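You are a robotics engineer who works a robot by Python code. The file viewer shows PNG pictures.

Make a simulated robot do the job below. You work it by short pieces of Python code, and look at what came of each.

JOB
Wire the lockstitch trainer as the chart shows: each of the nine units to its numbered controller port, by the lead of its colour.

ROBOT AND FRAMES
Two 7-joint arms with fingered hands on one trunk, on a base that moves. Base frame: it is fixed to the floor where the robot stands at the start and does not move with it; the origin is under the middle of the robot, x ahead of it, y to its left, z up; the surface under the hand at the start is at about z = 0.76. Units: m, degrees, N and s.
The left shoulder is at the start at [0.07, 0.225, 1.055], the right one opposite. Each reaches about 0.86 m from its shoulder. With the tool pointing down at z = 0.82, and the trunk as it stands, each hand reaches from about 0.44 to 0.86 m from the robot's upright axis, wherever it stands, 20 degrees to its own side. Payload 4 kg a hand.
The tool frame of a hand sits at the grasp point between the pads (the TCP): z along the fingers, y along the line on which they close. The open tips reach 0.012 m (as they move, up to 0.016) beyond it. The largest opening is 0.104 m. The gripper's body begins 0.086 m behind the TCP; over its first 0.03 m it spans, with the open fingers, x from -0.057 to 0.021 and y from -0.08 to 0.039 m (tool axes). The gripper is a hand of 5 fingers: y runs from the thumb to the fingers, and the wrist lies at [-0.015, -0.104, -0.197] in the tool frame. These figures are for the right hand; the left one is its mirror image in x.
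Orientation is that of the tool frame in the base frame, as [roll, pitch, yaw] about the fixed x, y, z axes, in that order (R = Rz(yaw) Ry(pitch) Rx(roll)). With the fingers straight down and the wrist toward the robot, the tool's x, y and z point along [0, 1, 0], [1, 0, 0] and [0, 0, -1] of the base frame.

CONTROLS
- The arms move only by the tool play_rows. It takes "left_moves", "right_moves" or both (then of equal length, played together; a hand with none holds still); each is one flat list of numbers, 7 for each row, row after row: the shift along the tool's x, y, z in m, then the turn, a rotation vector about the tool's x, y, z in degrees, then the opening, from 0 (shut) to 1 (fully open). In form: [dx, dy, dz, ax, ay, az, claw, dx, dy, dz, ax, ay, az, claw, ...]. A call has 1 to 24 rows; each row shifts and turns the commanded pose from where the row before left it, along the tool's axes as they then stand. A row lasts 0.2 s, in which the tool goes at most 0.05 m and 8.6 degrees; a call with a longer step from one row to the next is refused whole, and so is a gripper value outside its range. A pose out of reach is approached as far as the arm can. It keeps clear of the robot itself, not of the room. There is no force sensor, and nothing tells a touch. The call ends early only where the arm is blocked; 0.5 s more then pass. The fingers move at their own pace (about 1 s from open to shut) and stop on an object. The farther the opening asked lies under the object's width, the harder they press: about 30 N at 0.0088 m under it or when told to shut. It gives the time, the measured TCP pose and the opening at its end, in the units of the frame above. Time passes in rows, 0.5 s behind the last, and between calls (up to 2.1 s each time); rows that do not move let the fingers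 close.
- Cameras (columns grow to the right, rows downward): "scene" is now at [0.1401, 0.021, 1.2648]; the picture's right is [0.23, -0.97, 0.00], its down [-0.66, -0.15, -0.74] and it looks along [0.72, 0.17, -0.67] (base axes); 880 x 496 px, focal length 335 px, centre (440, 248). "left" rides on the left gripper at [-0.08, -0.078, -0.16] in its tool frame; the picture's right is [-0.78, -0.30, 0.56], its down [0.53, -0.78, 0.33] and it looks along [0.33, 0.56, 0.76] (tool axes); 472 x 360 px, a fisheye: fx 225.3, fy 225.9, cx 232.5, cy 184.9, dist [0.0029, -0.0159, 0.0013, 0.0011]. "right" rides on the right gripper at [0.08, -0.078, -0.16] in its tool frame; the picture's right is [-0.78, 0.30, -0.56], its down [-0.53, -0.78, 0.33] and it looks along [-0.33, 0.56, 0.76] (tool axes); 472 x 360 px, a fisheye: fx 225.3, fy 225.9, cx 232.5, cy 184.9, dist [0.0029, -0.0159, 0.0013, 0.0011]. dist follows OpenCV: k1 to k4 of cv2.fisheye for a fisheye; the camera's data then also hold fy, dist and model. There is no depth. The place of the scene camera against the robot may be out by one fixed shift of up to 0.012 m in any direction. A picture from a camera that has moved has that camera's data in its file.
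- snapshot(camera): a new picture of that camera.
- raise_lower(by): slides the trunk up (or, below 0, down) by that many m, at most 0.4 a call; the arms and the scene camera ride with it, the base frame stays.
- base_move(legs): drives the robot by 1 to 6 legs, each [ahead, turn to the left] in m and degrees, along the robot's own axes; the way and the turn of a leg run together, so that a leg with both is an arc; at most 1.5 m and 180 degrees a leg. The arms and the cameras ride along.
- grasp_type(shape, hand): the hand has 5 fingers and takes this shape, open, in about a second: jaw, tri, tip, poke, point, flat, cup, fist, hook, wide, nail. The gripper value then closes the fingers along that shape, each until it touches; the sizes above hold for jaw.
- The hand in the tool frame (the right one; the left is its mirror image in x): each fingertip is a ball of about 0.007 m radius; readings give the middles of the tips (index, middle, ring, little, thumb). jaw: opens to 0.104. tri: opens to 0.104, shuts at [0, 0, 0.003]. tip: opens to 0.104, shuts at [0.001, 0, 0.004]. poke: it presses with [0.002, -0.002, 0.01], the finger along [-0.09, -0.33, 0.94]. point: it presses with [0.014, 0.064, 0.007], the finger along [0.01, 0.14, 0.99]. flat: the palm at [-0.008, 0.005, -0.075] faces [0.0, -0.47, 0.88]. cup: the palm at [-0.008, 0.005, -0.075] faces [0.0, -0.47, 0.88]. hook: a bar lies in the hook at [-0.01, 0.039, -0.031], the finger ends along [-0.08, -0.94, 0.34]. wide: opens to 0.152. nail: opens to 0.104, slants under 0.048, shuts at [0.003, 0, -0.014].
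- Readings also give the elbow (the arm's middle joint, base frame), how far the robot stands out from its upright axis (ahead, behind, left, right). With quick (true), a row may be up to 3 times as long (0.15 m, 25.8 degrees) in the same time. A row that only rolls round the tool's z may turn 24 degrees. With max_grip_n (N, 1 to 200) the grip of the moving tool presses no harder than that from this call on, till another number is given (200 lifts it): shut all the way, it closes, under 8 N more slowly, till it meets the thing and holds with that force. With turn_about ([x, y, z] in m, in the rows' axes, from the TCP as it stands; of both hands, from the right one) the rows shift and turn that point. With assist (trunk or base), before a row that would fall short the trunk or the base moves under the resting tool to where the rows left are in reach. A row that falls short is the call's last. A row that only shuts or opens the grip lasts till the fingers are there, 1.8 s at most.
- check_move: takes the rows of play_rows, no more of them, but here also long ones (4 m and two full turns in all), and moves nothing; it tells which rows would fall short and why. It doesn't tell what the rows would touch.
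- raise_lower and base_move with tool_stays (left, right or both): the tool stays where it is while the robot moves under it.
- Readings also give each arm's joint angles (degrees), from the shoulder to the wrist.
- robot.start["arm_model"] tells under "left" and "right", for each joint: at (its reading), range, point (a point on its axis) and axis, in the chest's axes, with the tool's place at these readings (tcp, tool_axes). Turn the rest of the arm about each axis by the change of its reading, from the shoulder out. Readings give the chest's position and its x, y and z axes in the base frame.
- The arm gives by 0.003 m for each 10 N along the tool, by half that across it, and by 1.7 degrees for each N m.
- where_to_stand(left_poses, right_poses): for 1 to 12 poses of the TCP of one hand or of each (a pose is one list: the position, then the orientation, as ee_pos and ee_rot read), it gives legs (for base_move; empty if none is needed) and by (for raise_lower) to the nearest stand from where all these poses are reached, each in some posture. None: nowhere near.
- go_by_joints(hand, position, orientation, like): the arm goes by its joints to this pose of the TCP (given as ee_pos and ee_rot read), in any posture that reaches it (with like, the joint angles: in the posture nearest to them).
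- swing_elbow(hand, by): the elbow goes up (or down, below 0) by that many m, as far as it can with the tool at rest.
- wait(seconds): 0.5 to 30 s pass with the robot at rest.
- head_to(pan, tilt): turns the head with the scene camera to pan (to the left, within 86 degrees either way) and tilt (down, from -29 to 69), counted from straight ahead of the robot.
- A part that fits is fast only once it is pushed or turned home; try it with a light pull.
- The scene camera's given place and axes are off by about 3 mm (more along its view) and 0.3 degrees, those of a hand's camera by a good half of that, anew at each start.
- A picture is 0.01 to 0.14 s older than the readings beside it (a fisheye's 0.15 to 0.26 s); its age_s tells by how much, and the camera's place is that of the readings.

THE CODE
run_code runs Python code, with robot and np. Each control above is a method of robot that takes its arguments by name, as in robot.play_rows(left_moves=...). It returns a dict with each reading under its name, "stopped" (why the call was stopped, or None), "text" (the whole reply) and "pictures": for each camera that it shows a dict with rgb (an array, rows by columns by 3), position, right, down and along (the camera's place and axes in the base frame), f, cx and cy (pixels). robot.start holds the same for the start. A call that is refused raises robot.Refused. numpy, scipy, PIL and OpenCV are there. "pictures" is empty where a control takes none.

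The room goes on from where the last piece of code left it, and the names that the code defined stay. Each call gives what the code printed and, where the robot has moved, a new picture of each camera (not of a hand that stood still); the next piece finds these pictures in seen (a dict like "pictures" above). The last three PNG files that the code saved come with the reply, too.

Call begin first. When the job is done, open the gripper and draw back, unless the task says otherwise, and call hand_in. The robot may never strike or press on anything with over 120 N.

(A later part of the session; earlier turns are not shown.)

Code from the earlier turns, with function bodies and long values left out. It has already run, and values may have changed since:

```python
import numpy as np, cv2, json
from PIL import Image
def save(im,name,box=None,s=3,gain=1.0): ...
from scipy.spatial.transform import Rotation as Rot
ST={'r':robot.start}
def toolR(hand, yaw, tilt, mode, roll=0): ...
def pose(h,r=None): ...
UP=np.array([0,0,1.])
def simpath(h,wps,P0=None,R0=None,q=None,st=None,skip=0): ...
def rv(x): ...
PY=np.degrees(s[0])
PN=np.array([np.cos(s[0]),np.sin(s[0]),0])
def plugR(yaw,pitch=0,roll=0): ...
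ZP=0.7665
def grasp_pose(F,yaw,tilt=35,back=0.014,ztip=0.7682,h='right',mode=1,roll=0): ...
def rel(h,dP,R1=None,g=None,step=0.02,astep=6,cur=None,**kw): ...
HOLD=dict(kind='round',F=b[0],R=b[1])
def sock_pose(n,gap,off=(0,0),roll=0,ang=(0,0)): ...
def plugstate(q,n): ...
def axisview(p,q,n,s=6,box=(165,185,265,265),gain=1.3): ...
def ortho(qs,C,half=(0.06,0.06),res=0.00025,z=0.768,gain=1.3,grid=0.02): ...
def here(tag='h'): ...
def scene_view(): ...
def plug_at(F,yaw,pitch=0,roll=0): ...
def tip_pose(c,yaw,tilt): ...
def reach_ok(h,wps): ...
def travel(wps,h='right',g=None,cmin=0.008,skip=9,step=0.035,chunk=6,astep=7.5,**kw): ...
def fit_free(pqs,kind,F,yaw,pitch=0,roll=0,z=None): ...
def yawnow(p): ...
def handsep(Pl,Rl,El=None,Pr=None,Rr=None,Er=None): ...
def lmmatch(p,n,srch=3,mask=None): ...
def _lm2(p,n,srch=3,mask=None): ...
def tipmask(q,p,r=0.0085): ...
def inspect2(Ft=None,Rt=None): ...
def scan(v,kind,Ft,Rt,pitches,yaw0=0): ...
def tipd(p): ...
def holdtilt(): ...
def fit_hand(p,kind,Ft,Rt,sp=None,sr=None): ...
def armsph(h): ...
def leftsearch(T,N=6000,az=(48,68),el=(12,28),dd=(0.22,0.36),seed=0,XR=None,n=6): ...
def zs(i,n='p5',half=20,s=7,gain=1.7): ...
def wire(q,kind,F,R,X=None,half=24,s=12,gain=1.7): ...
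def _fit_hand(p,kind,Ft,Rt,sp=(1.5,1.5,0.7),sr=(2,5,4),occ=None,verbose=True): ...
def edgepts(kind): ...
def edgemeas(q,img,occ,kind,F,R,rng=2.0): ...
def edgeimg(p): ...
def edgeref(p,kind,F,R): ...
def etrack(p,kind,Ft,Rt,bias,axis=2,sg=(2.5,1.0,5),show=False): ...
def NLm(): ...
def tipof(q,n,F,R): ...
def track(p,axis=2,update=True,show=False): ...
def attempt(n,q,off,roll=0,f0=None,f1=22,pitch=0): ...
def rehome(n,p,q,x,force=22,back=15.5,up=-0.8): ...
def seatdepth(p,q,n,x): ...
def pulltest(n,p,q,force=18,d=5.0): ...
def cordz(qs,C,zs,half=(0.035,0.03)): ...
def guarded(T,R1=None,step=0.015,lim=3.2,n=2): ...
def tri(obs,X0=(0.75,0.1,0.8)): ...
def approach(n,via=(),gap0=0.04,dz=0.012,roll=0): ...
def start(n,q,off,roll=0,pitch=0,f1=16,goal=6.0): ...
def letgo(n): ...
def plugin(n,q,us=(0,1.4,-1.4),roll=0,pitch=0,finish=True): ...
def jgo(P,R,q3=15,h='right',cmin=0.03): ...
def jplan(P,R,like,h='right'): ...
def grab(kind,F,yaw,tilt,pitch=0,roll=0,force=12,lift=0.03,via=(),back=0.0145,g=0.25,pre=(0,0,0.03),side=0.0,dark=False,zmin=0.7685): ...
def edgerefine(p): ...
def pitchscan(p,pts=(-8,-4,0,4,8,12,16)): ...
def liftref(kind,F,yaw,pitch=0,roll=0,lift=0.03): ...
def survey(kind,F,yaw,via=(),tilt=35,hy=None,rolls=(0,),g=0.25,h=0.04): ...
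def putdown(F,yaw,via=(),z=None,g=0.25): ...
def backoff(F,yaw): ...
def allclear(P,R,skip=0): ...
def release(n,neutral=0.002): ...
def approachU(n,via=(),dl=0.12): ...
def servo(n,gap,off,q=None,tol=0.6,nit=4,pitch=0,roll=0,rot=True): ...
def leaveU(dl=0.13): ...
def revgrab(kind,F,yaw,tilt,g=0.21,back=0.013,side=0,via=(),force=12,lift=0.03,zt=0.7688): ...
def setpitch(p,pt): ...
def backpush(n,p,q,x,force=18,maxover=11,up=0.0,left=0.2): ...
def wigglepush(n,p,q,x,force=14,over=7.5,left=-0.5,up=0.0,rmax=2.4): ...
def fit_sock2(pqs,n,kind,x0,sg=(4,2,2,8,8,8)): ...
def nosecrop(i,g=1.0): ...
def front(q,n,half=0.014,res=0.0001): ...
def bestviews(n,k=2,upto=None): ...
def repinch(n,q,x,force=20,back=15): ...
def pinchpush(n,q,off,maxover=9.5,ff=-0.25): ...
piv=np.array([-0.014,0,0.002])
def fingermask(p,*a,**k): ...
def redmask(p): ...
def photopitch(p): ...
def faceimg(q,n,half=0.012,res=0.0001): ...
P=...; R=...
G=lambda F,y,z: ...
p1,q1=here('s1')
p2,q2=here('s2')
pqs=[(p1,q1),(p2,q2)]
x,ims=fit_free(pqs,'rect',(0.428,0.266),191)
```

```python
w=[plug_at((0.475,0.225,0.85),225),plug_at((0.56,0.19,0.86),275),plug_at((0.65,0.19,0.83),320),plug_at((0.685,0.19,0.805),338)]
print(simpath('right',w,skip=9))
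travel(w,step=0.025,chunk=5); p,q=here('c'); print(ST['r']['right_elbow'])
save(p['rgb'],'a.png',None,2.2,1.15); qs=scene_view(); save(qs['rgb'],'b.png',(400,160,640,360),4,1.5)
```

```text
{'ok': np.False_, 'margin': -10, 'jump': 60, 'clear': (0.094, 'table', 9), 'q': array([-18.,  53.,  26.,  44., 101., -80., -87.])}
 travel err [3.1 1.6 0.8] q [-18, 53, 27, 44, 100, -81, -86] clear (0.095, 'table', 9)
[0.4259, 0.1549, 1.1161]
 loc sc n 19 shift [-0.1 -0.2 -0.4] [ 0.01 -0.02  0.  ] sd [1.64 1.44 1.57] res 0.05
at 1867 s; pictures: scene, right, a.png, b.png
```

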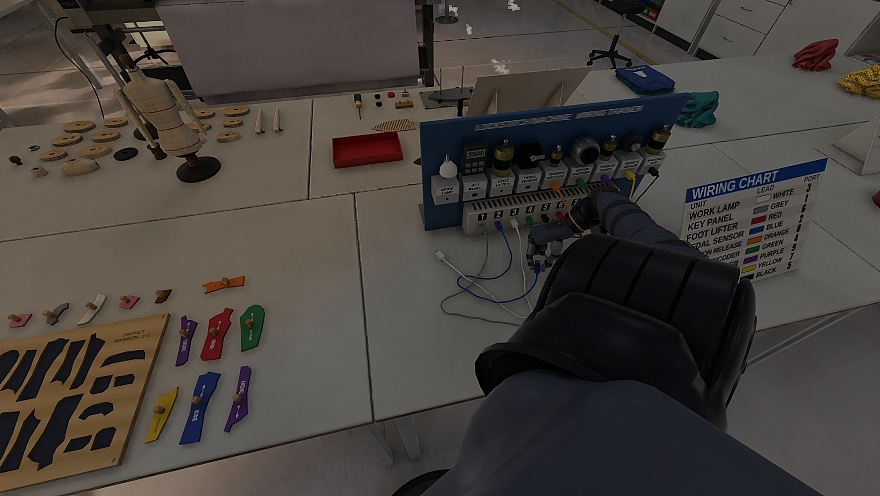

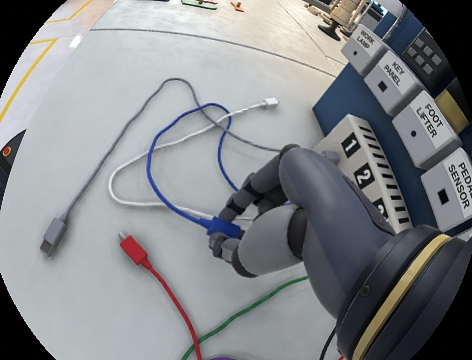

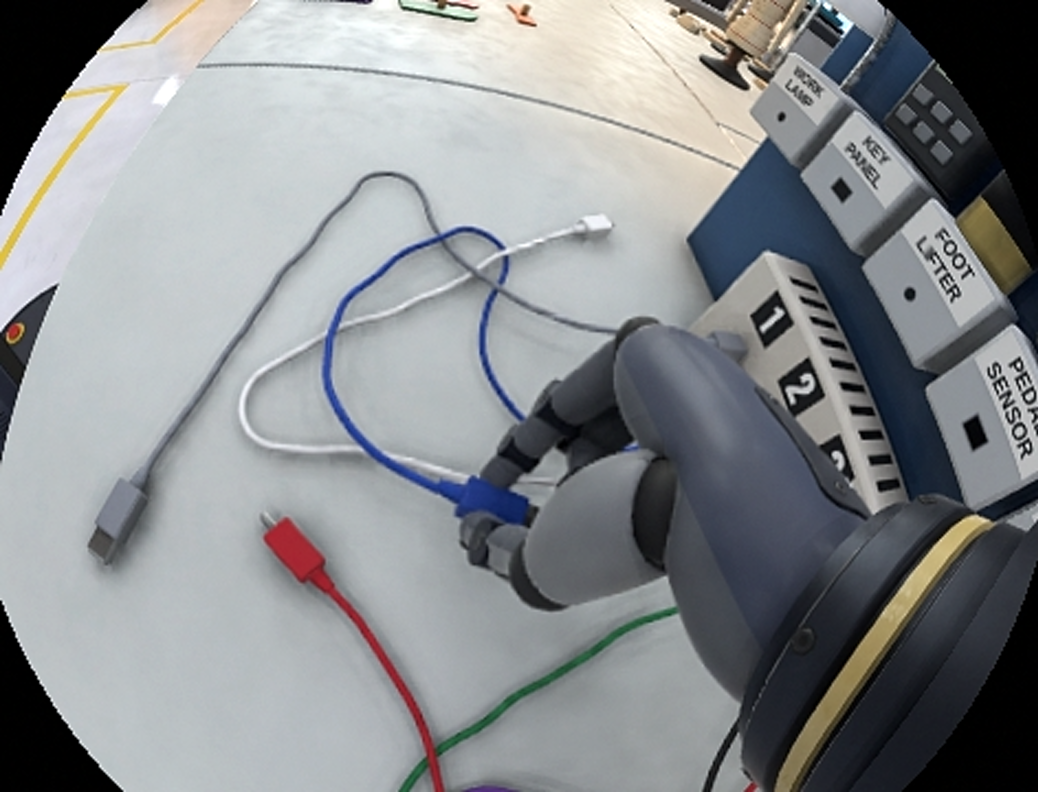

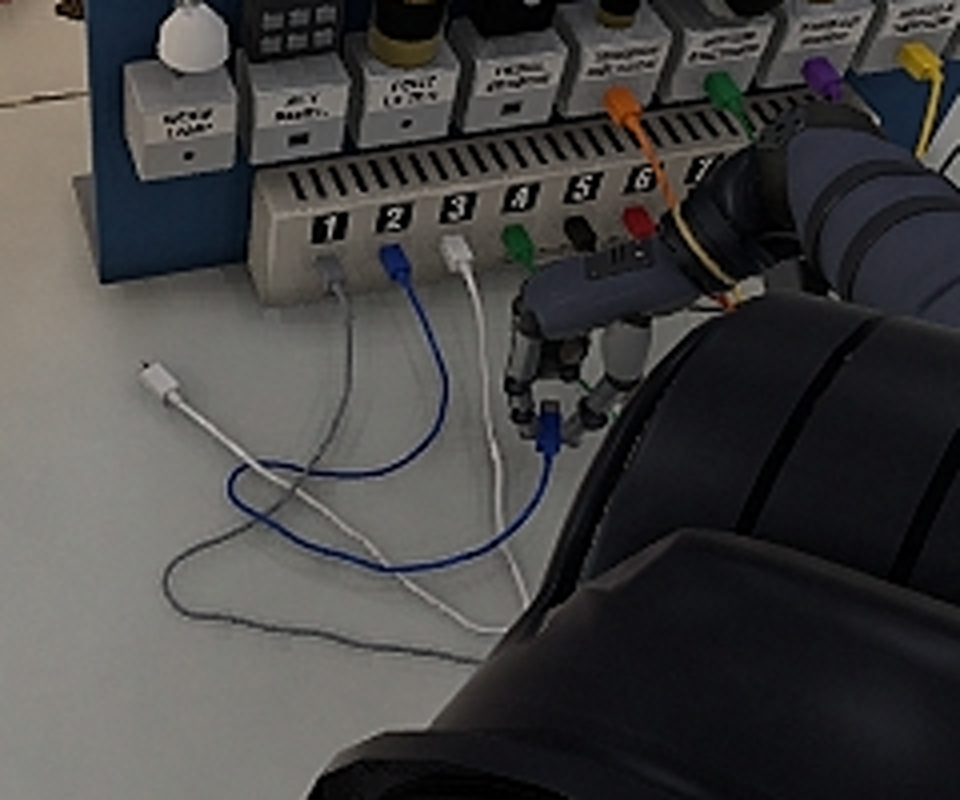

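```python
r=putdown((0.685,0.19),338,g=0.23)
P,R=pose('right')
travel([(P+UP*0.03+np.array([-0.03,0,0]),R),tip_pose((0.60,0.19,0.87),110,22),tip_pose((0.61,0.20,0.88),50,30),tip_pose((0.62,0.22,0.86),5,35)],chunk=6)
p,q=here('o'); Image.fromarray(ortho([q],(0.675,0.195),(0.06,0.06),0.0002)).save('b.png'); save(p['rgb'],'a.png',None,2,1.15)
```

```text
travel err [-0.5 -0.8  0.8] q [-10, 52, 23, 35, 98, -80, -92] clear (0.064, 'table', 9)
 travel err [1.4 1.6 0.3] q [-37, 11, 31, 118, -22, -74, 126] clear (0.123, 'table', 9)
at 1882 s; pictures: scene, right, b.png, a.png
```

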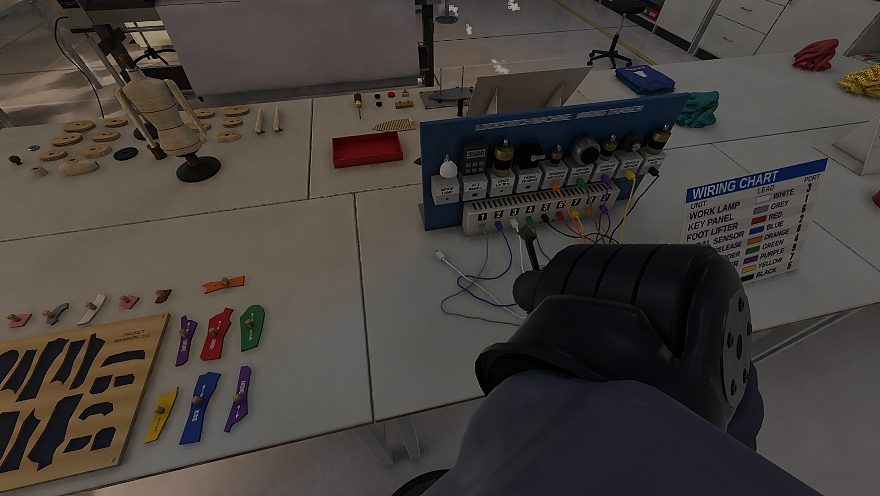

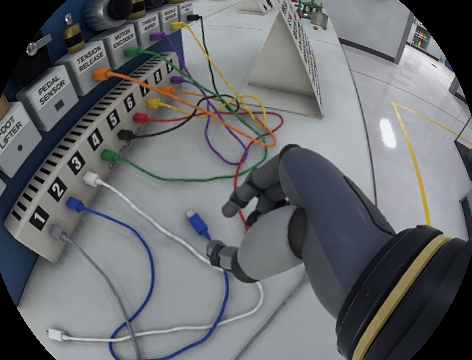

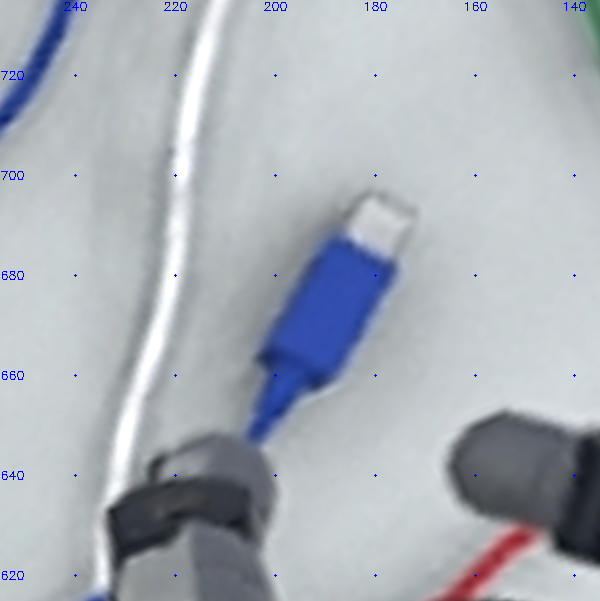

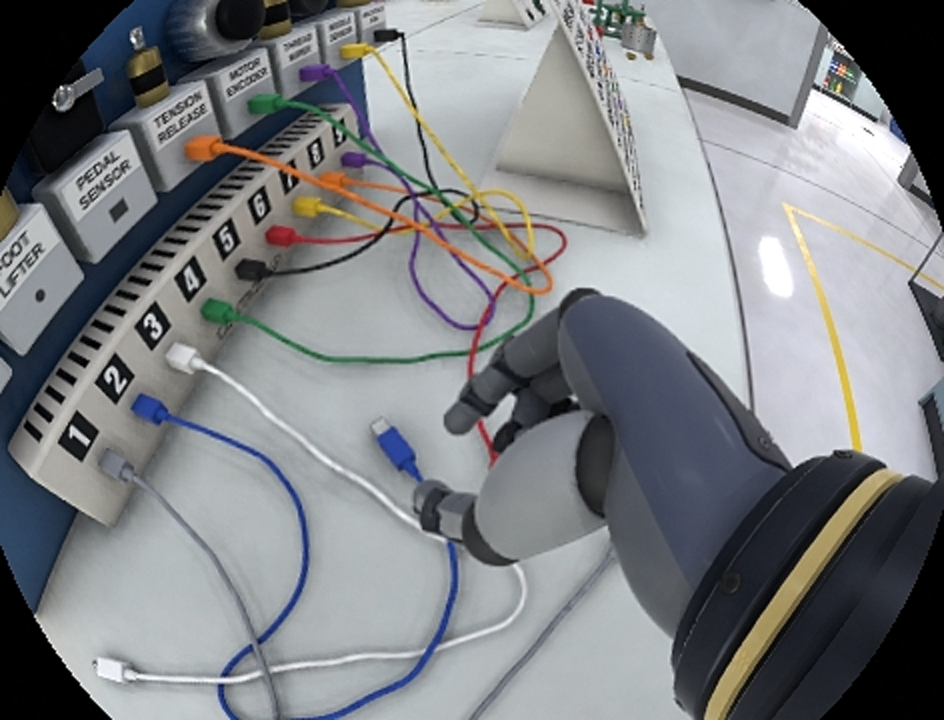

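```python
F0=(0.684,0.184)
pqs=survey('rect',F0,-28,hy=-15,tilt=35)
x,ims=fit_free(pqs,'rect',F0,-28); Image.fromarray(np.hstack(ims)).save('c.png'); print([q.get('n') for p,q in pqs])
r=grab('rect',np.r_[x[:2]/1000,ZP],x[3],37,g=0.23,back=0.0155)
if r:
    p,q=r; pitchscan(p); photopitch(p)
```

```text
travel err [-0.4  0.5 -1.1] q [-23, 12, 24, 105, -29, -89, 140] clear (0.083, 'table', 9)
 travel err [-0.5 -1.4 -0.1] q [-26, 14, 28, 102, -26, -84, 141] clear (0.07, 'table', 9)
 free fit [684.3 182.8 765.5 -29.4  -0.7  -0.4] sd [0.1 0.2 0.4 0.3 0.9 0.8] rms 1.08
[9, 7]
 travel err [-0.3  0.2 -0.5] q [-11, 15, 29, 86, -32, -88, 149] clear (0.044, 'table', 9)
 refit [683.8 183.5 -29.6] rms 1.68
 off [ 0.4 -1.2  1.7]
 off [ 0.4 -0.1  0.9]
 shut w 0.0108 tips [0.0021 0.0097 0.0041] [ 0.0011 -0.014   0.0027]
 refit [685.  183.8 -30.3] rms 1.74
 tips rel. plug [[-15.5, -12.3, 3.2], [-16.1, 12.3, 3.9]]
 in hand d [ 0.3 -0.3 -0.   0.2  0.2  1.8] sd [0.1 0.1 0.1 0.5 0.3 0.3] rms 2.24
 edge refine [-0.6  0.2 -0. ] 0.25
 bias [-0.5 -0.2 -0.7 -0.4 -0.3]
 hold F [11.1 -1.9 15.5] tilt 37.6
-8: yaw -1.0 rms 0.44 | -4: yaw -1.2 rms 0.25 | 0: yaw -0.6 rms 0.16 | 4: yaw 0.9 rms 0.23 | 8: yaw 2.3 rms 0.39 | 12: yaw 3.9 rms 0.52 | 16: yaw 2.8 rms 0.53
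 in hand d [ 0.9 -0.3 -0.2  2.4  5.4 -2.4] sd [0.1 0.2 0.4 1.  0.8 0.4] rms 2.2
 photo: roll 2.4 pitchup -5.4 yaw -2.4
at 1893 s; pictures: scene, right, c.png, b.png, a.png
```

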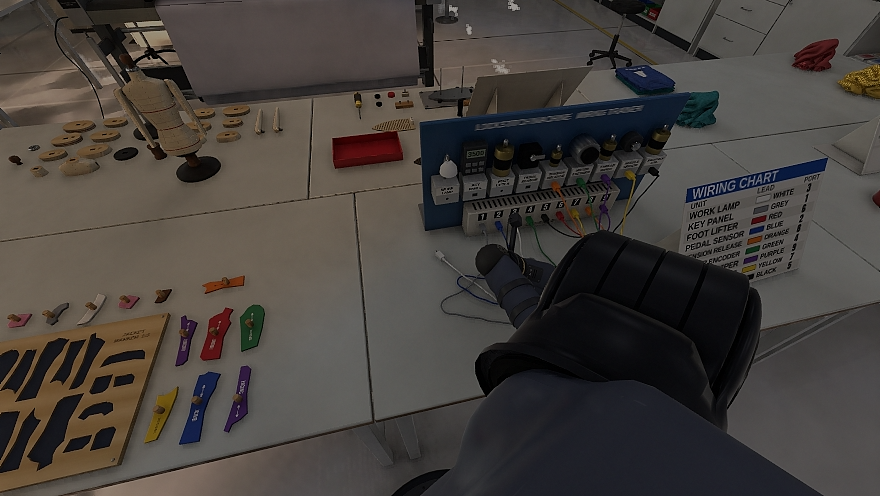

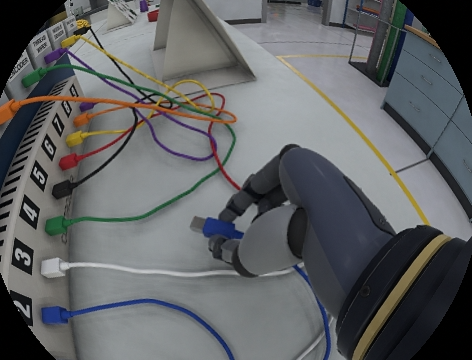

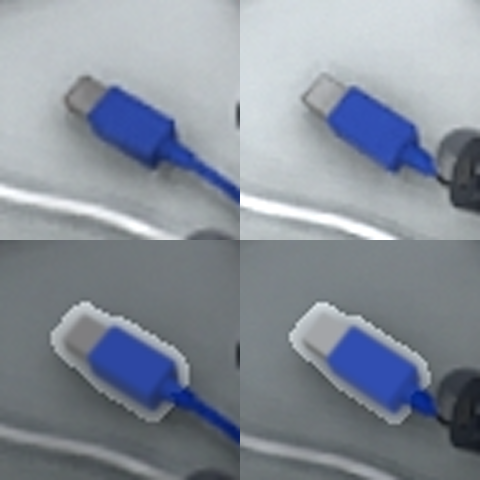

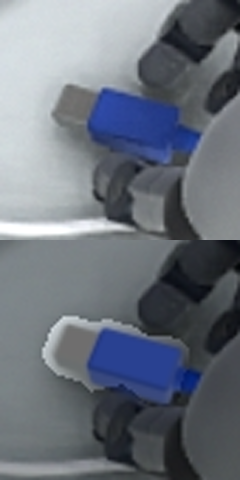

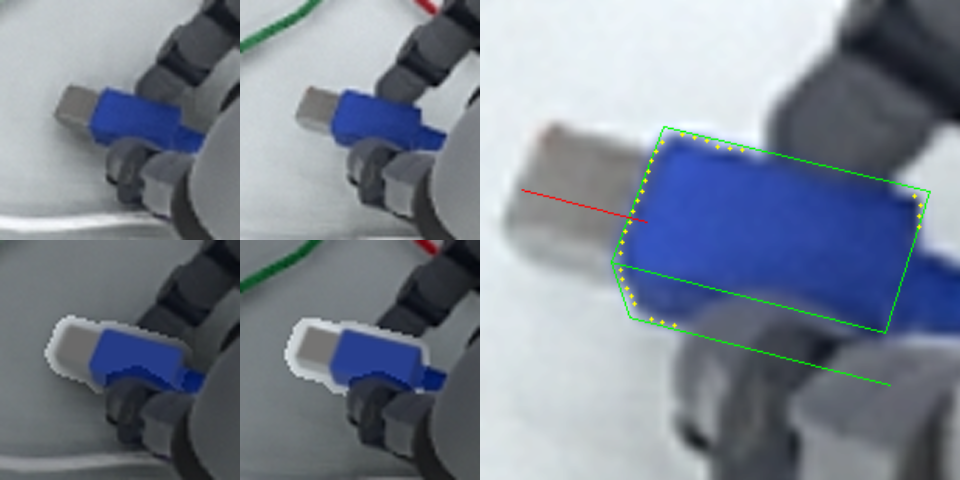

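```python
P1,R1=sock_pose('u4',0.035); P2,R2=sock_pose('u4',0.016)
travel([plug_at((0.70,0.21,0.87),-10),plug_at((0.76,0.20,0.94),PY),(P1+UP*0.04,R1),(P1+UP*0.01,R1),(P2,R2)],step=0.03,chunk=8)
p,q=here('pre'); F,R,inf,im=track(p,show=True); print(inf); plugstate(q,'u4'); pitchscan(p); pt,c=photopitch(p)
Image.fromarray(np.hstack([axisview(p,q,'u4',4,(160,170,280,290)),cv2.resize(im,(480,480)),c[2]])).save('a.png')
```

```text
travel err [ 1.7  0.9 -1.8] q [-14, 36, 33, 93, -8, -76, 120] clear (0.075, 'units', 13)
{'slip': [0.7, 0.0], 'pitchup': np.float64(-0.0), 'yaw': np.float64(-6.1), 'rms': 0.43, 'n': 28, 'skew': 2.0}
 tip in/left/up [-13.5  -2.1  -1.9] yaw/pitch/roll [-5.9  0.   0.2]
-8: yaw -3.4 rms 0.78 | -4: yaw -4.7 rms 0.65 | 0: yaw -6.4 rms 0.44 | 4: yaw -4.8 rms 0.35 | 8: yaw -3.7 rms 0.56 | 12: yaw -2.7 rms 0.65 | 16: yaw -3.0 rms 0.61
 in hand d [ 0.8 -0.5  0.3  4.4 -3.1  0.9] sd [0.1 0.2 0.4 1.2 1.  0.5] rms 2.68
 photo: roll 4.2 pitchup 3.3 yaw -5.1
at 1898 s; pictures: scene, right, a.png
```

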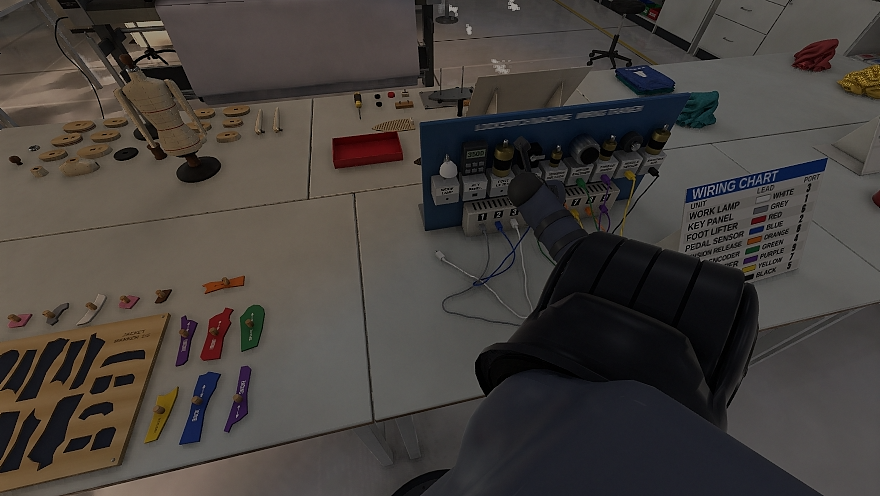

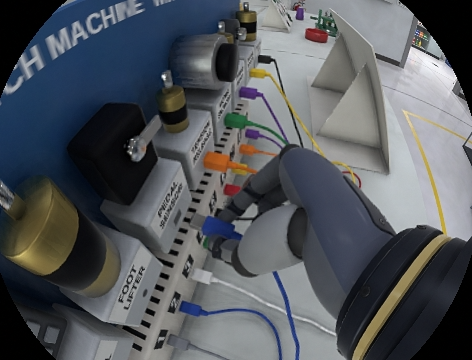

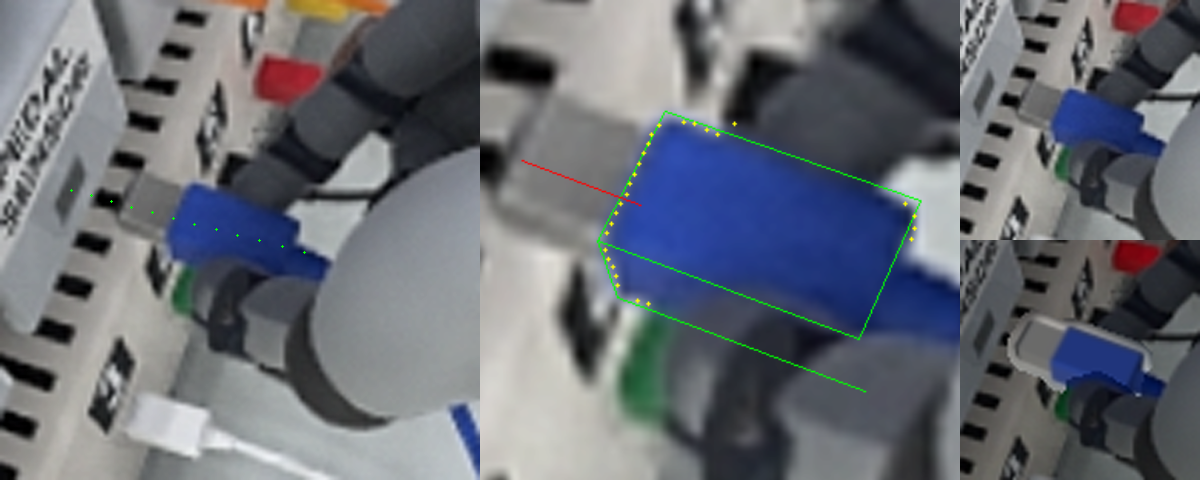

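```python
setpitch(p,4)
r=plugin('u4',q,us=((-0.2,0),(-0.8,-1.4),(0.4,1.4)))
```

```text
pitch 4 yaw -4.8 tilt 33.6
try (-0.2, 0)
  servo tip [-4.8 -0.8  0.6] ang 1.3 lm 12 {'slip': [0.8, 0.0], 'pitchup': 4.0, 'yaw': -6.0, 'rms': 0.35, 'n': 29.0, 'skew': 2.0} (0.063, 'units', 10)
  servo tip [-3.4 -0.3  0.1] ang 1.8 lm 12 {'slip': [0.8, 0.1], 'pitchup': 4.0, 'yaw': -6.5, 'rms': 0.46, 'n': 29.0, 'skew': 2.2} (0.061, 'units', 10)
  blocked -1:-1.8/-1.8(-0.7,-0.5)y-6 1:0.2/0.2(0.4,-0.5)y-4 3:1.1/0.3(-0.1,1.1)y-6 5:1.6/0.4(-0.8,0.3)y-5 {'slip': [-0.4, 0.1], 'pitchup': np.float64(4.0), 'yaw': np.float64(-5.1), 'rms': 0.35, 'n': 29, 'skew': 2.6}
try (-0.8, -1.4)
  servo tip [-4.4  0.2 -1.7] ang 1.8 lm 13 {'slip': [-0.2, -0.8], 'pitchup': 4.0, 'yaw': -6.7, 'rms': 0.9, 'n': 29.0, 'skew': 2.8} (0.061, 'units', 10)
  servo tip [-2.5 -1.6 -2. ] ang 0.2 lm 13 {'slip': [-0.2, -0.6], 'pitchup': 4.0, 'yaw': -8.2, 'rms': 0.92, 'n': 30.0, 'skew': 3.5} (0.058, 'units', 10)
  blocked -0:-1.1/-1.1(-1.6,-1.3)y-8 2:-0.2/-0.2(-0.9,-1.8)y-8 4:1.5/0.4(-0.7,-1.8)y-7 6:1.8/0.2(0.4,-1.9)y-5 {'slip': [-1.7, -0.4], 'pitchup': np.float64(4.0), 'yaw': np.float64(-5.2), 'rms': 0.87, 'n': 28, 'skew': 3.3}
try (0.4, 1.4)
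  servo tip [-5.7 -0.8  1.6] ang 1.0 lm 14 {'slip': [-1.1, -2.2], 'pitchup': 4.0, 'yaw': -3.6, 'rms': 1.17, 'n': 25.0, 'skew': 1.7} (0.062, 'units', 10)
  servo tip [-2.9  0.7  1.8] ang 0.4 lm 11 {'slip': [-1.0, 0.2], 'pitchup': 4.0, 'yaw': -4.9, 'rms': 1.1, 'n': 28.0, 'skew': 2.2} (0.058, 'units', 10)
  blocked -1:-0.6/-0.7(-2.4,1.3)y-10 1:0.9/0.8(-1.6,1.2)y-9 3:2.8/1.6(-0.9,1.4)y-8 5:4.5/1.9(-0.4,1.1)y-7 7:4.6/2.0(-3.1,0.8)y-11 9:5.3/1.7(-2.7,0.5)y-10 {'slip': [-4.5, -0.0], 'pitchup': np.float64(4.0), 'yaw': np.float64(-10.1), 'rms': 0.83, 'n': 23, 'skew': 4.5}
RESULT u4 blocked
at 1938 s; pictures: scene, right, c.png
```

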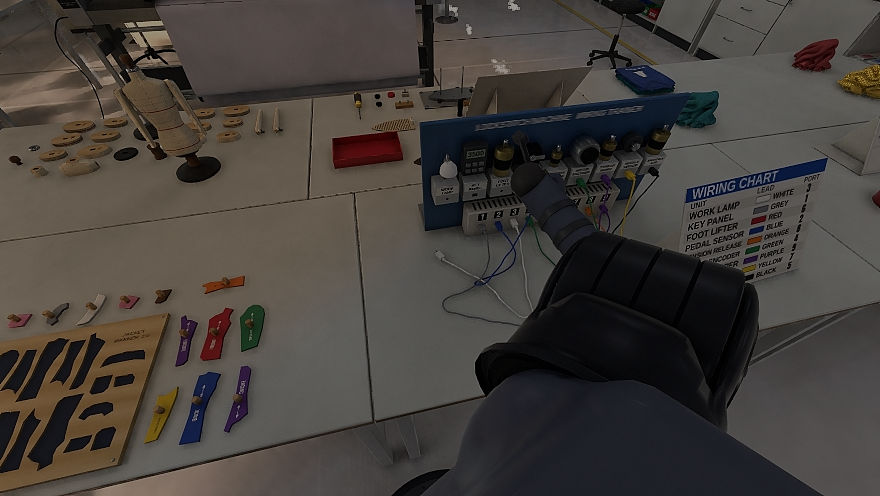

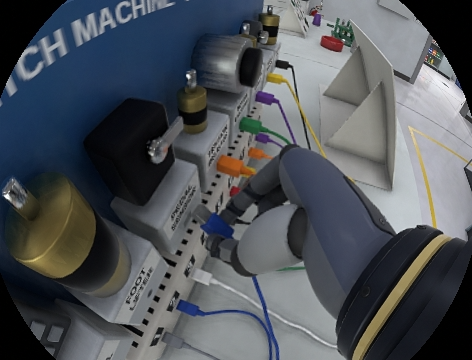

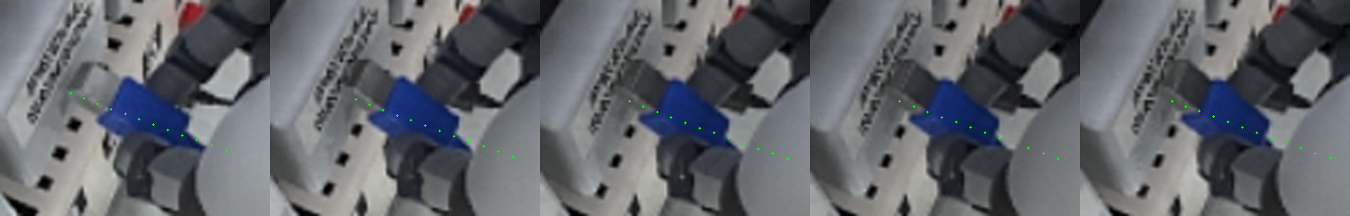

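```python
rel('right',-PN*0.05+UP*0.0,step=0.015,max_grip_n=12)
p,q=here('x'); ims=[]
for pt in (10,25,40):
    R=HOLD['Rr']@rv(np.radians([0,-pt,-6])); F=HOLD['Fr']+HOLD['Rr']@(piv+[-0.002,0.0,0])-R@piv
    c=_fit_hand(p,'rect',F,R,(3,1.0,1.0),(8,10,8)); ims.append(c[2]); print(pt,np.round(Rot.from_matrix(HOLD['Rr'].T@c[1]).as_rotvec(degrees=True),1))
Image.fromarray(np.hstack(ims)).save('a.png')
qs=scene_view(); save(qs['rgb'],'b.png',(400,160,640,360),4,1.5); save(p['rgb'],'c.png',None,2,1.15)
```

```text
in hand d [  2.4  -0.   -0.8   7.5 -32.8  -1.3] sd [0.1 0.2 0.5 0.7 0.5 0.4] rms 2.44
10 [  5.9 -43.1  -6.5]
 in hand d [  2.2   0.2  -0.8   5.6 -18.5  -1.2] sd [0.1 0.2 0.5 0.8 0.6 0.3] rms 2.44
25 [  4.9 -43.8  -6. ]
 in hand d [ 1.9  0.2 -1.4  5.4 -3.8 -2.1] sd [0.2 0.3 0.5 0.9 0.6 0.4] rms 2.43
40 [  5.7 -44.1  -6.1]
 loc sc n 15 shift [-0.4 -0.  -0.4] [ 0.   -0.02 -0.  ] sd [1.74 1.47 1.68] res 0.04
at 1940 s; pictures: scene, right, a.png, b.png, c.png
```

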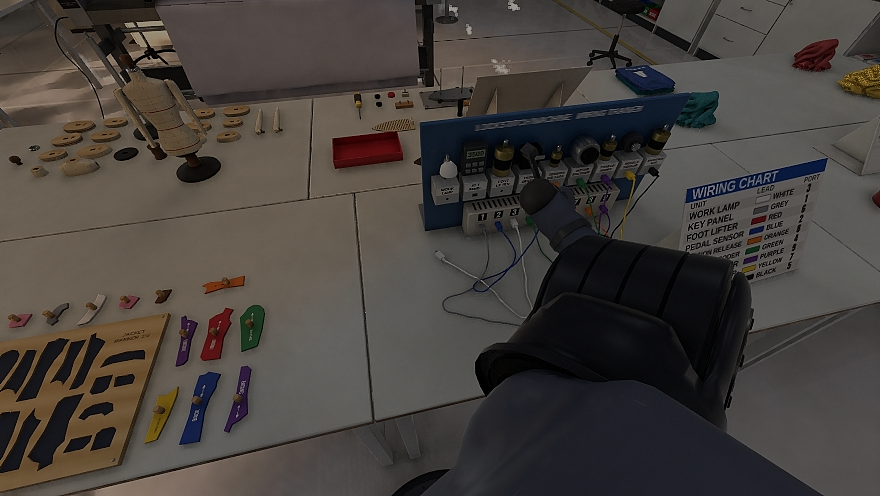

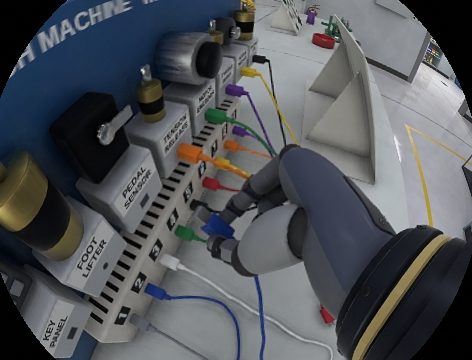

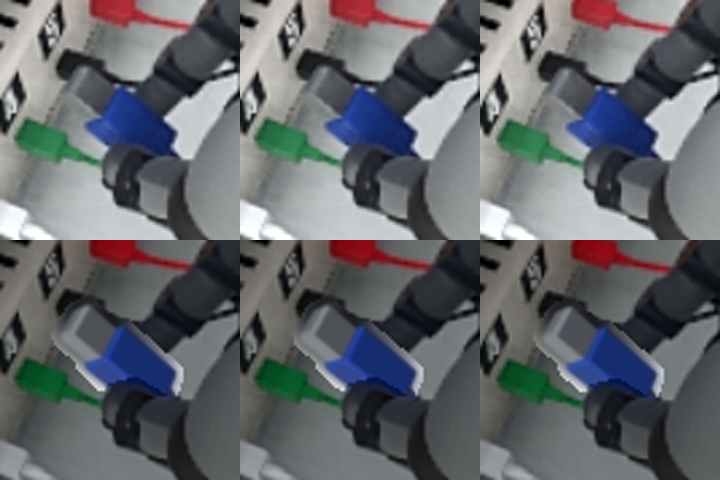

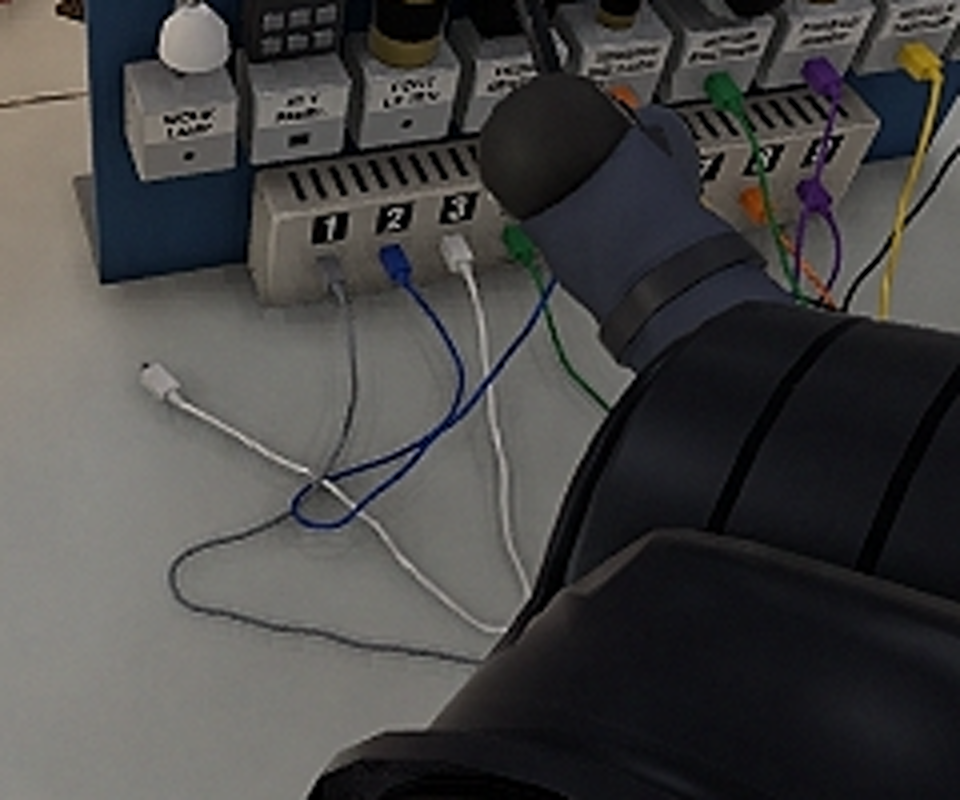

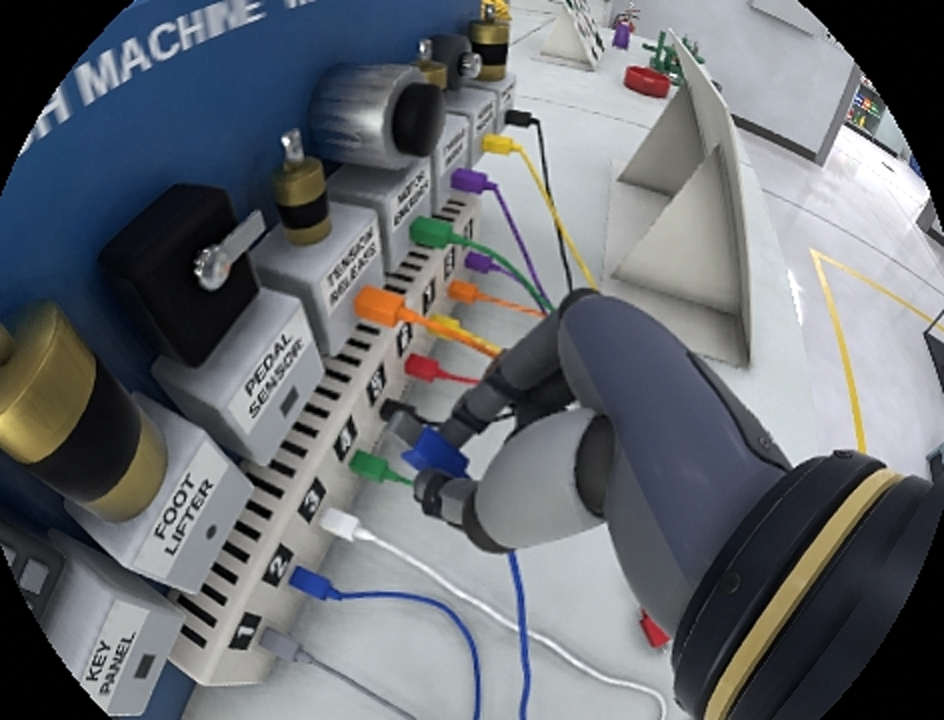

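```python
HOLD.update(F=c[0],R=c[1]); print(holdtilt())
Rp=HOLD['R'].copy(); piv_t=HOLD['F']+Rp@piv
# place by the pinch point: model the plug as level for a hand tilt of 8 degrees
Rl=toolR('right',0,8,1).T@plugR(0); HOLD.update(R=Rl,F=piv_t-Rl@piv)
r=putdown((0.70,0.188),-12,via=[plug_at((0.74,0.20,0.89),0,-15),plug_at((0.70,0.19,0.83),-10,-5)],z=0.768,g=0.23)
Image.fromarray(r[1][0]['rgb']).save('a.png')
```

```text
-6.177671554448972
 travel err [ 1.9  3.  -1.6] q [-10, 29, 26, 80, -6, -95, 119] clear (0.064, 'units', 13)
at 1948 s; pictures: scene, right, b.png, a.png
```

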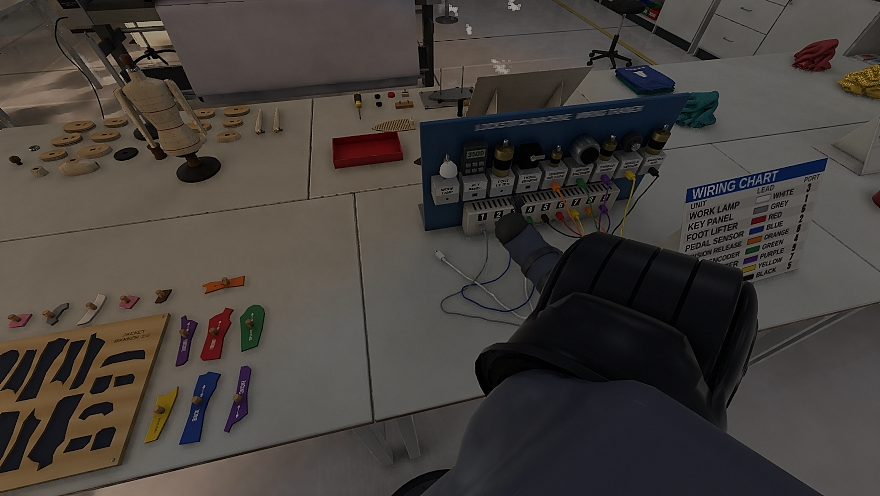

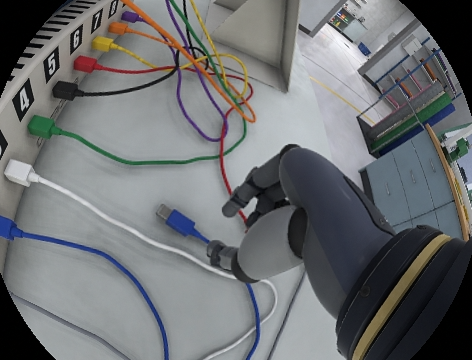

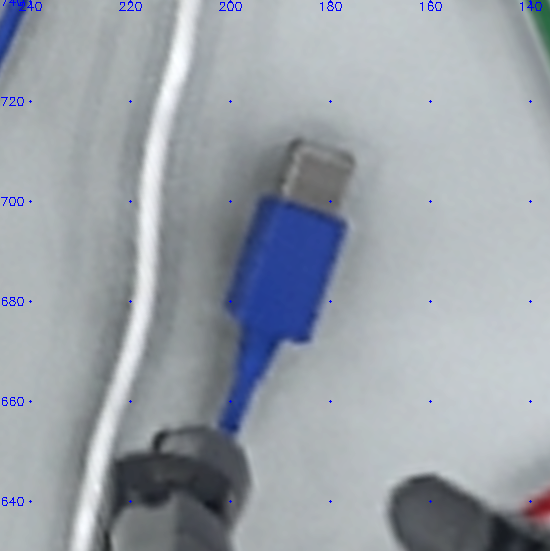

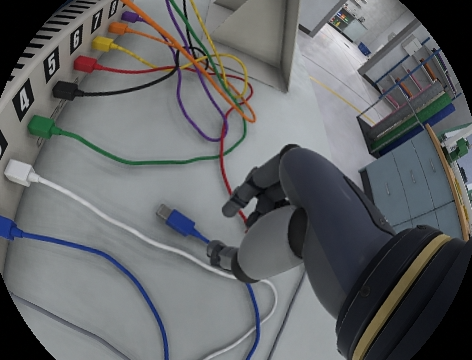

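```python
def autopitch(p,pts=np.arange(-4,21,2),verbose=True):
    kind=HOLD['kind']; o=[]
    for pt in pts:
        R=HOLD['Rr']@rv(np.radians([0,-pt,0])); F=HOLD['Fr']+HOLD['Rr']@piv-R@piv
        F,R,x,rms,nw,_=etrack(p,kind,F,R,HOLD['bias'],sg=(2.5,1,20)); o.append((pt,x[2],rms))
    o=np.array(o); i=o[:,2].argmin(); w=np.exp(-(o[:,2]**2-o[i,2]**2)/0.012); pt=float((w*o[:,0]).sum()/w.sum())
    if verbose: print(' autopitch %.1f rms %.2f yaw %.1f skew %.1f |'%(pt,o[i,2],np.interp(pt,o[:,0],o[:,1]),tipd(p)),' '.join('%.2f'%v for v in o[:,2]))
    return pt,o[i,2]
F0=(0.698,0.186)
pqs=survey('rect',F0,-17,hy=-12,tilt=35)
x,ims=fit_free(pqs,'rect',F0,-17)
r=grab('rect',np.r_[x[:2]/1000,ZP],x[3],39,g=0.23,back=0.0165,force=13)
if r:
    p,q=r; autopitch(p)
    P1,R1=sock_pose('u4',0.035); P2,R2=sock_pose('u4',0.014)
    travel([plug_at((0.72,0.20,0.87),-5),(P1+UP*0.004,R1),(P2,R2)],step=0.03,chunk=12)
    p,q=here('pre'); F,R,inf,im=track(p,show=True); print(inf); plugstate(q,'u4'); autopitch(p); pt,c=photopitch(p)
    Image.fromarray(np.hstack([axisview(p,q,'u4',4,(160,170,280,290)),cv2.resize(im,(480,480)),c[2]])).save('c.png')
```

```text
travel err [-0.7 -0.9 -0.1] q [-24, 17, 22, 104, -26, -89, 142] clear (0.085, 'table', 9)
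 travel err [ 1.2  0.1 -0.1] q [-27, 18, 26, 100, -22, -82, 143] clear (0.07, 'table', 9)
 free fit [698.6 185.2 767.3 -18.8   0.9  -1.3] sd [0.1 0.2 0.4 0.4 0.9 1. ] rms 1.17
 travel err [ 0.5 -1.  -1.3] q [-17, 18, 24, 88, -29, -81, 150] clear (0.04, 'table', 9)
 refit [698.9 185.1 -18.1] rms 1.51
 off [0.1 1.4 1.1]
 off [-0.3  0.1  1.3]
 shut w 0.0088 tips [0.0002 0.0105 0.0035] [ 0.0011 -0.0138  0.003 ]
 refit [699.  185.5 -19.6] rms 1.92
 tips rel. plug [[-17.0, -12.0, 2.7], [-17.2, 12.3, 3.8]]
 in hand d [ 0.2 -0.2 -0.   0.1  0.3  2.8] sd [0.1 0.1 0.1 0.5 0.3 0.3] rms 2.28
 edge refine [-0.7  0.2  0.1] 0.32
 bias [-0.6 -0.3 -0.6 -0.4  0.3]
 hold F [11.5 -1.7 16.2] tilt 39.0
 autopitch 0.3 rms 0.19 yaw 0.2 skew -0.6 | 0.27 0.21 0.19 0.21 0.24 0.29 0.36 0.44 0.51 0.54 0.52 0.61 0.62
 travel err [ 0.5 -1.   0.8] q [-17, 39, 31, 93, -6, -76, 125] clear (0.077, 'units', 10)
{'slip': [0.5, -0.3], 'pitchup': np.float64(-0.0), 'yaw': np.float64(-2.5), 'rms': 0.25, 'n': 29, 'skew': 0.2}
 tip in/left/up [-13.   -3.1  -0.3] yaw/pitch/roll [-2.9  0.  -0.1]
 autopitch 2.9 rms 0.18 yaw -1.7 skew 0.2 | 0.52 0.38 0.24 0.19 0.18 0.42 0.40 0.32 0.86 0.74 0.69 0.67 0.62
 in hand d [ 0.8 -0.3  0.1  5.7  0.4 -0.5] sd [0.2 0.2 0.4 1.2 0.8 0.4] rms 2.56
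 photo: roll 5.7 pitchup -0.3 yaw -3.0
at 1963 s; pictures: scene, right, b.png, a.png, c.png
```

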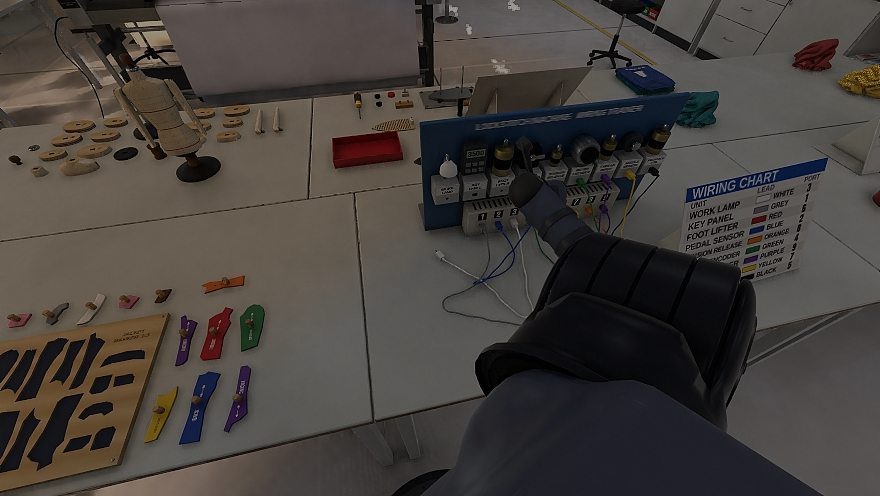

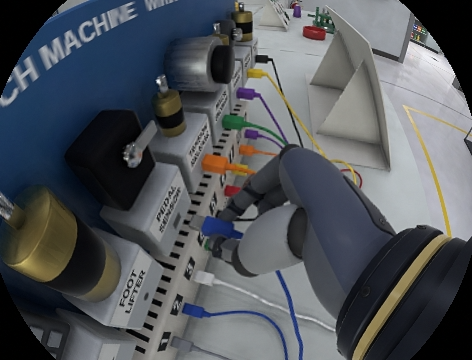

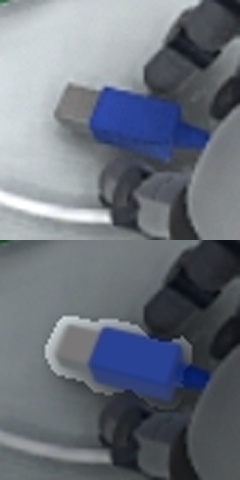

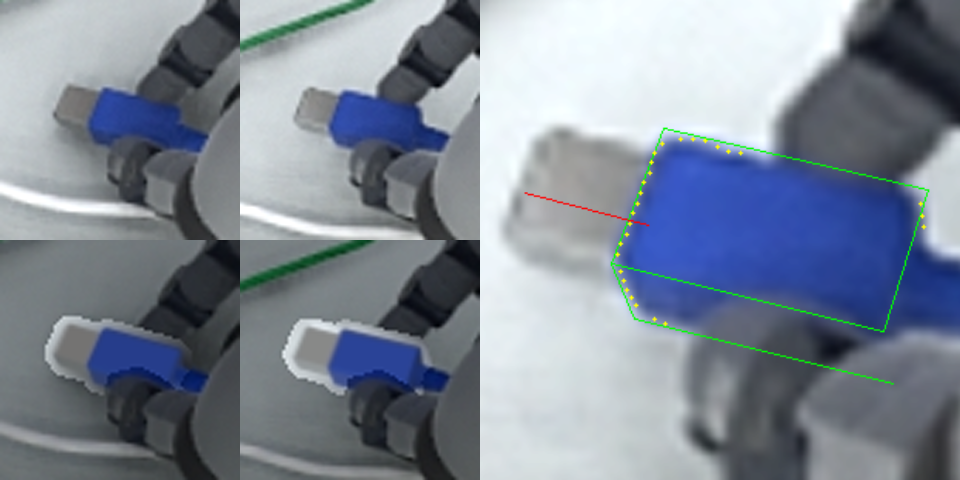

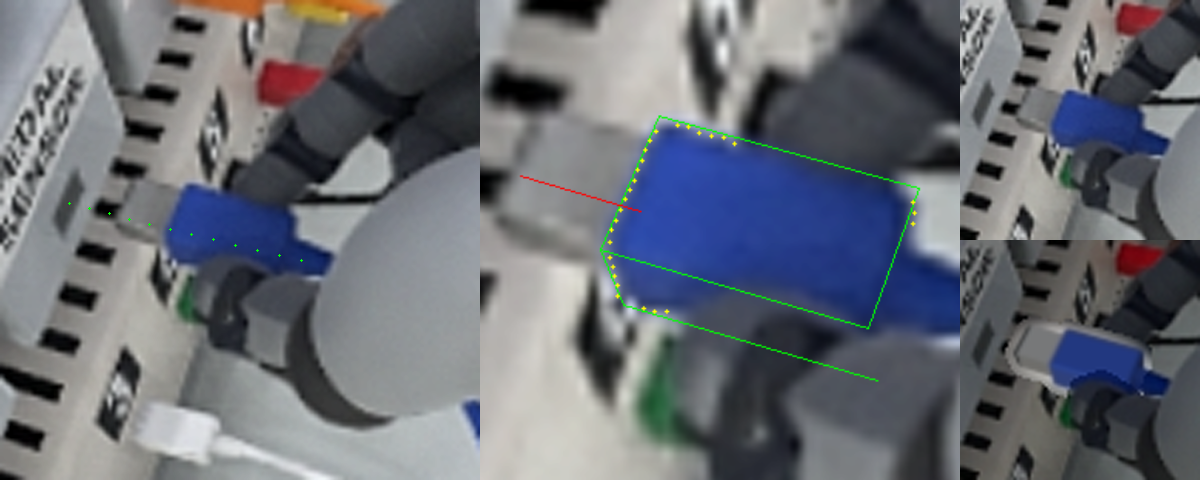

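```python
setpitch(p,3)
r=plugin('u4',q,us=((-0.3,-0.6),),roll=-2,pitch=2.5)
if r is None:
    p,q=here('x'); track(p); autopitch(p)
```

```text
pitch 3 yaw -1.7 tilt 35.9
try (-0.3, -0.6)
  servo tip [-4.5  0.2 -0.8] ang 0.2 lm 13 {'slip': [0.5, -0.6], 'pitchup': 3.0, 'yaw': -1.4, 'rms': 0.74, 'n': 29.0, 'skew': -0.3} (0.06, 'units', 13)
  servo tip [-2.2 -0.4 -0.5] ang 0.1 lm 12 {'slip': [0.6, -0.7], 'pitchup': 3.0, 'yaw': -1.8, 'rms': 0.27, 'n': 29.0, 'skew': -0.1} (0.059, 'units', 13)
  in -0:-1.9/-1.9(-0.4,-0.8)y-1 2:0.9/0.9(-0.4,-0.3)y-3 4:2.7/2.3(-0.4,-0.9)y-3 6:4.9/4.0(-0.1,-0.0)y-2 9:4.5/4.6(0.5,-0.2)y3 12:7.3/7.3(0.8,-1.0)y6 {'slip': [0.8, -1.9], 'pitchup': np.float64(3.0), 'yaw': np.float64(5.7), 'rms': 0.32, 'n': 26, 'skew': -2.1}
 free in socket [-4.8  1.2  0.   2.8]
 shut w 0.0037 tips [0.0014 0.007  0.0041] [-0.0003 -0.0095  0.0031]
  cmd -36.8 hand [-38.2  -0.5  -0.1] plug [-6.5  0.2  0.  -0.2] tips [ 1.6 16.1  2.3]
  cmd -34.6 hand [-37.3  -1.1  -0.1] plug [-5.4 -0.4  0.   0.3] tips [ 2.2 13.6  2.5]
  cmd -32.4 hand [-37.   -0.8   0.2] plug [-5.5 -0.1  0.   0.3] tips [ 2.2 13.6  2.5]
  cmd -30.2 hand [-36.1  -0.8  -0.1] plug [-5.3 -0.1  0.   0.4] tips [ 2.2 13.6  2.5]
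  cmd -28.0 hand [-35.5  -0.6  -0.1] plug [-4.8  0.   0.   0.4] tips [ 3.6 13.4  2.1]
  cmd -25.8 hand [-34.9  -0.4   0.3] plug [-4.6 -0.1  0.   0.2] tips [ 3.6 13.4  2.1]
  cmd -23.6 hand [-32.3   0.    0.3] plug [-2.2  0.2  0.   0.4] tips [ 3.6 13.4  2.1]
  cmd -21.4 hand [-30.6   0.5   0.6] plug [ 0.   0.2  0.  -0.5] tips [ 3.6 13.4  2.1]
  cmd -19.2 hand [-30.2   0.2   0.7] plug [0.1 0.2 0.  0.3] tips [ 3.6 13.4  2.1]
 seated u4 body front in/left/up [ 0.8 -0.2 -0.2] ang [ 0.1 -3.5 -2.6] rms 2.45
 edge depth [-0.   0.4  0.  -0.3]
 shut w 0.0109 tips [0.0022 0.0097 0.0038] [-0.0003 -0.0138  0.0032]
 pull: before 0.1 under pull 0.1, hand -18.4 (cmd -20.8)
 seated u4 body front in/left/up [0.6 0.  0.2] ang [ 0.1 -2.6 -1.6] rms 2.56
RESULT u4 seated
at 2000 s; pictures: scene, right, c.png, b.png, a.png
```

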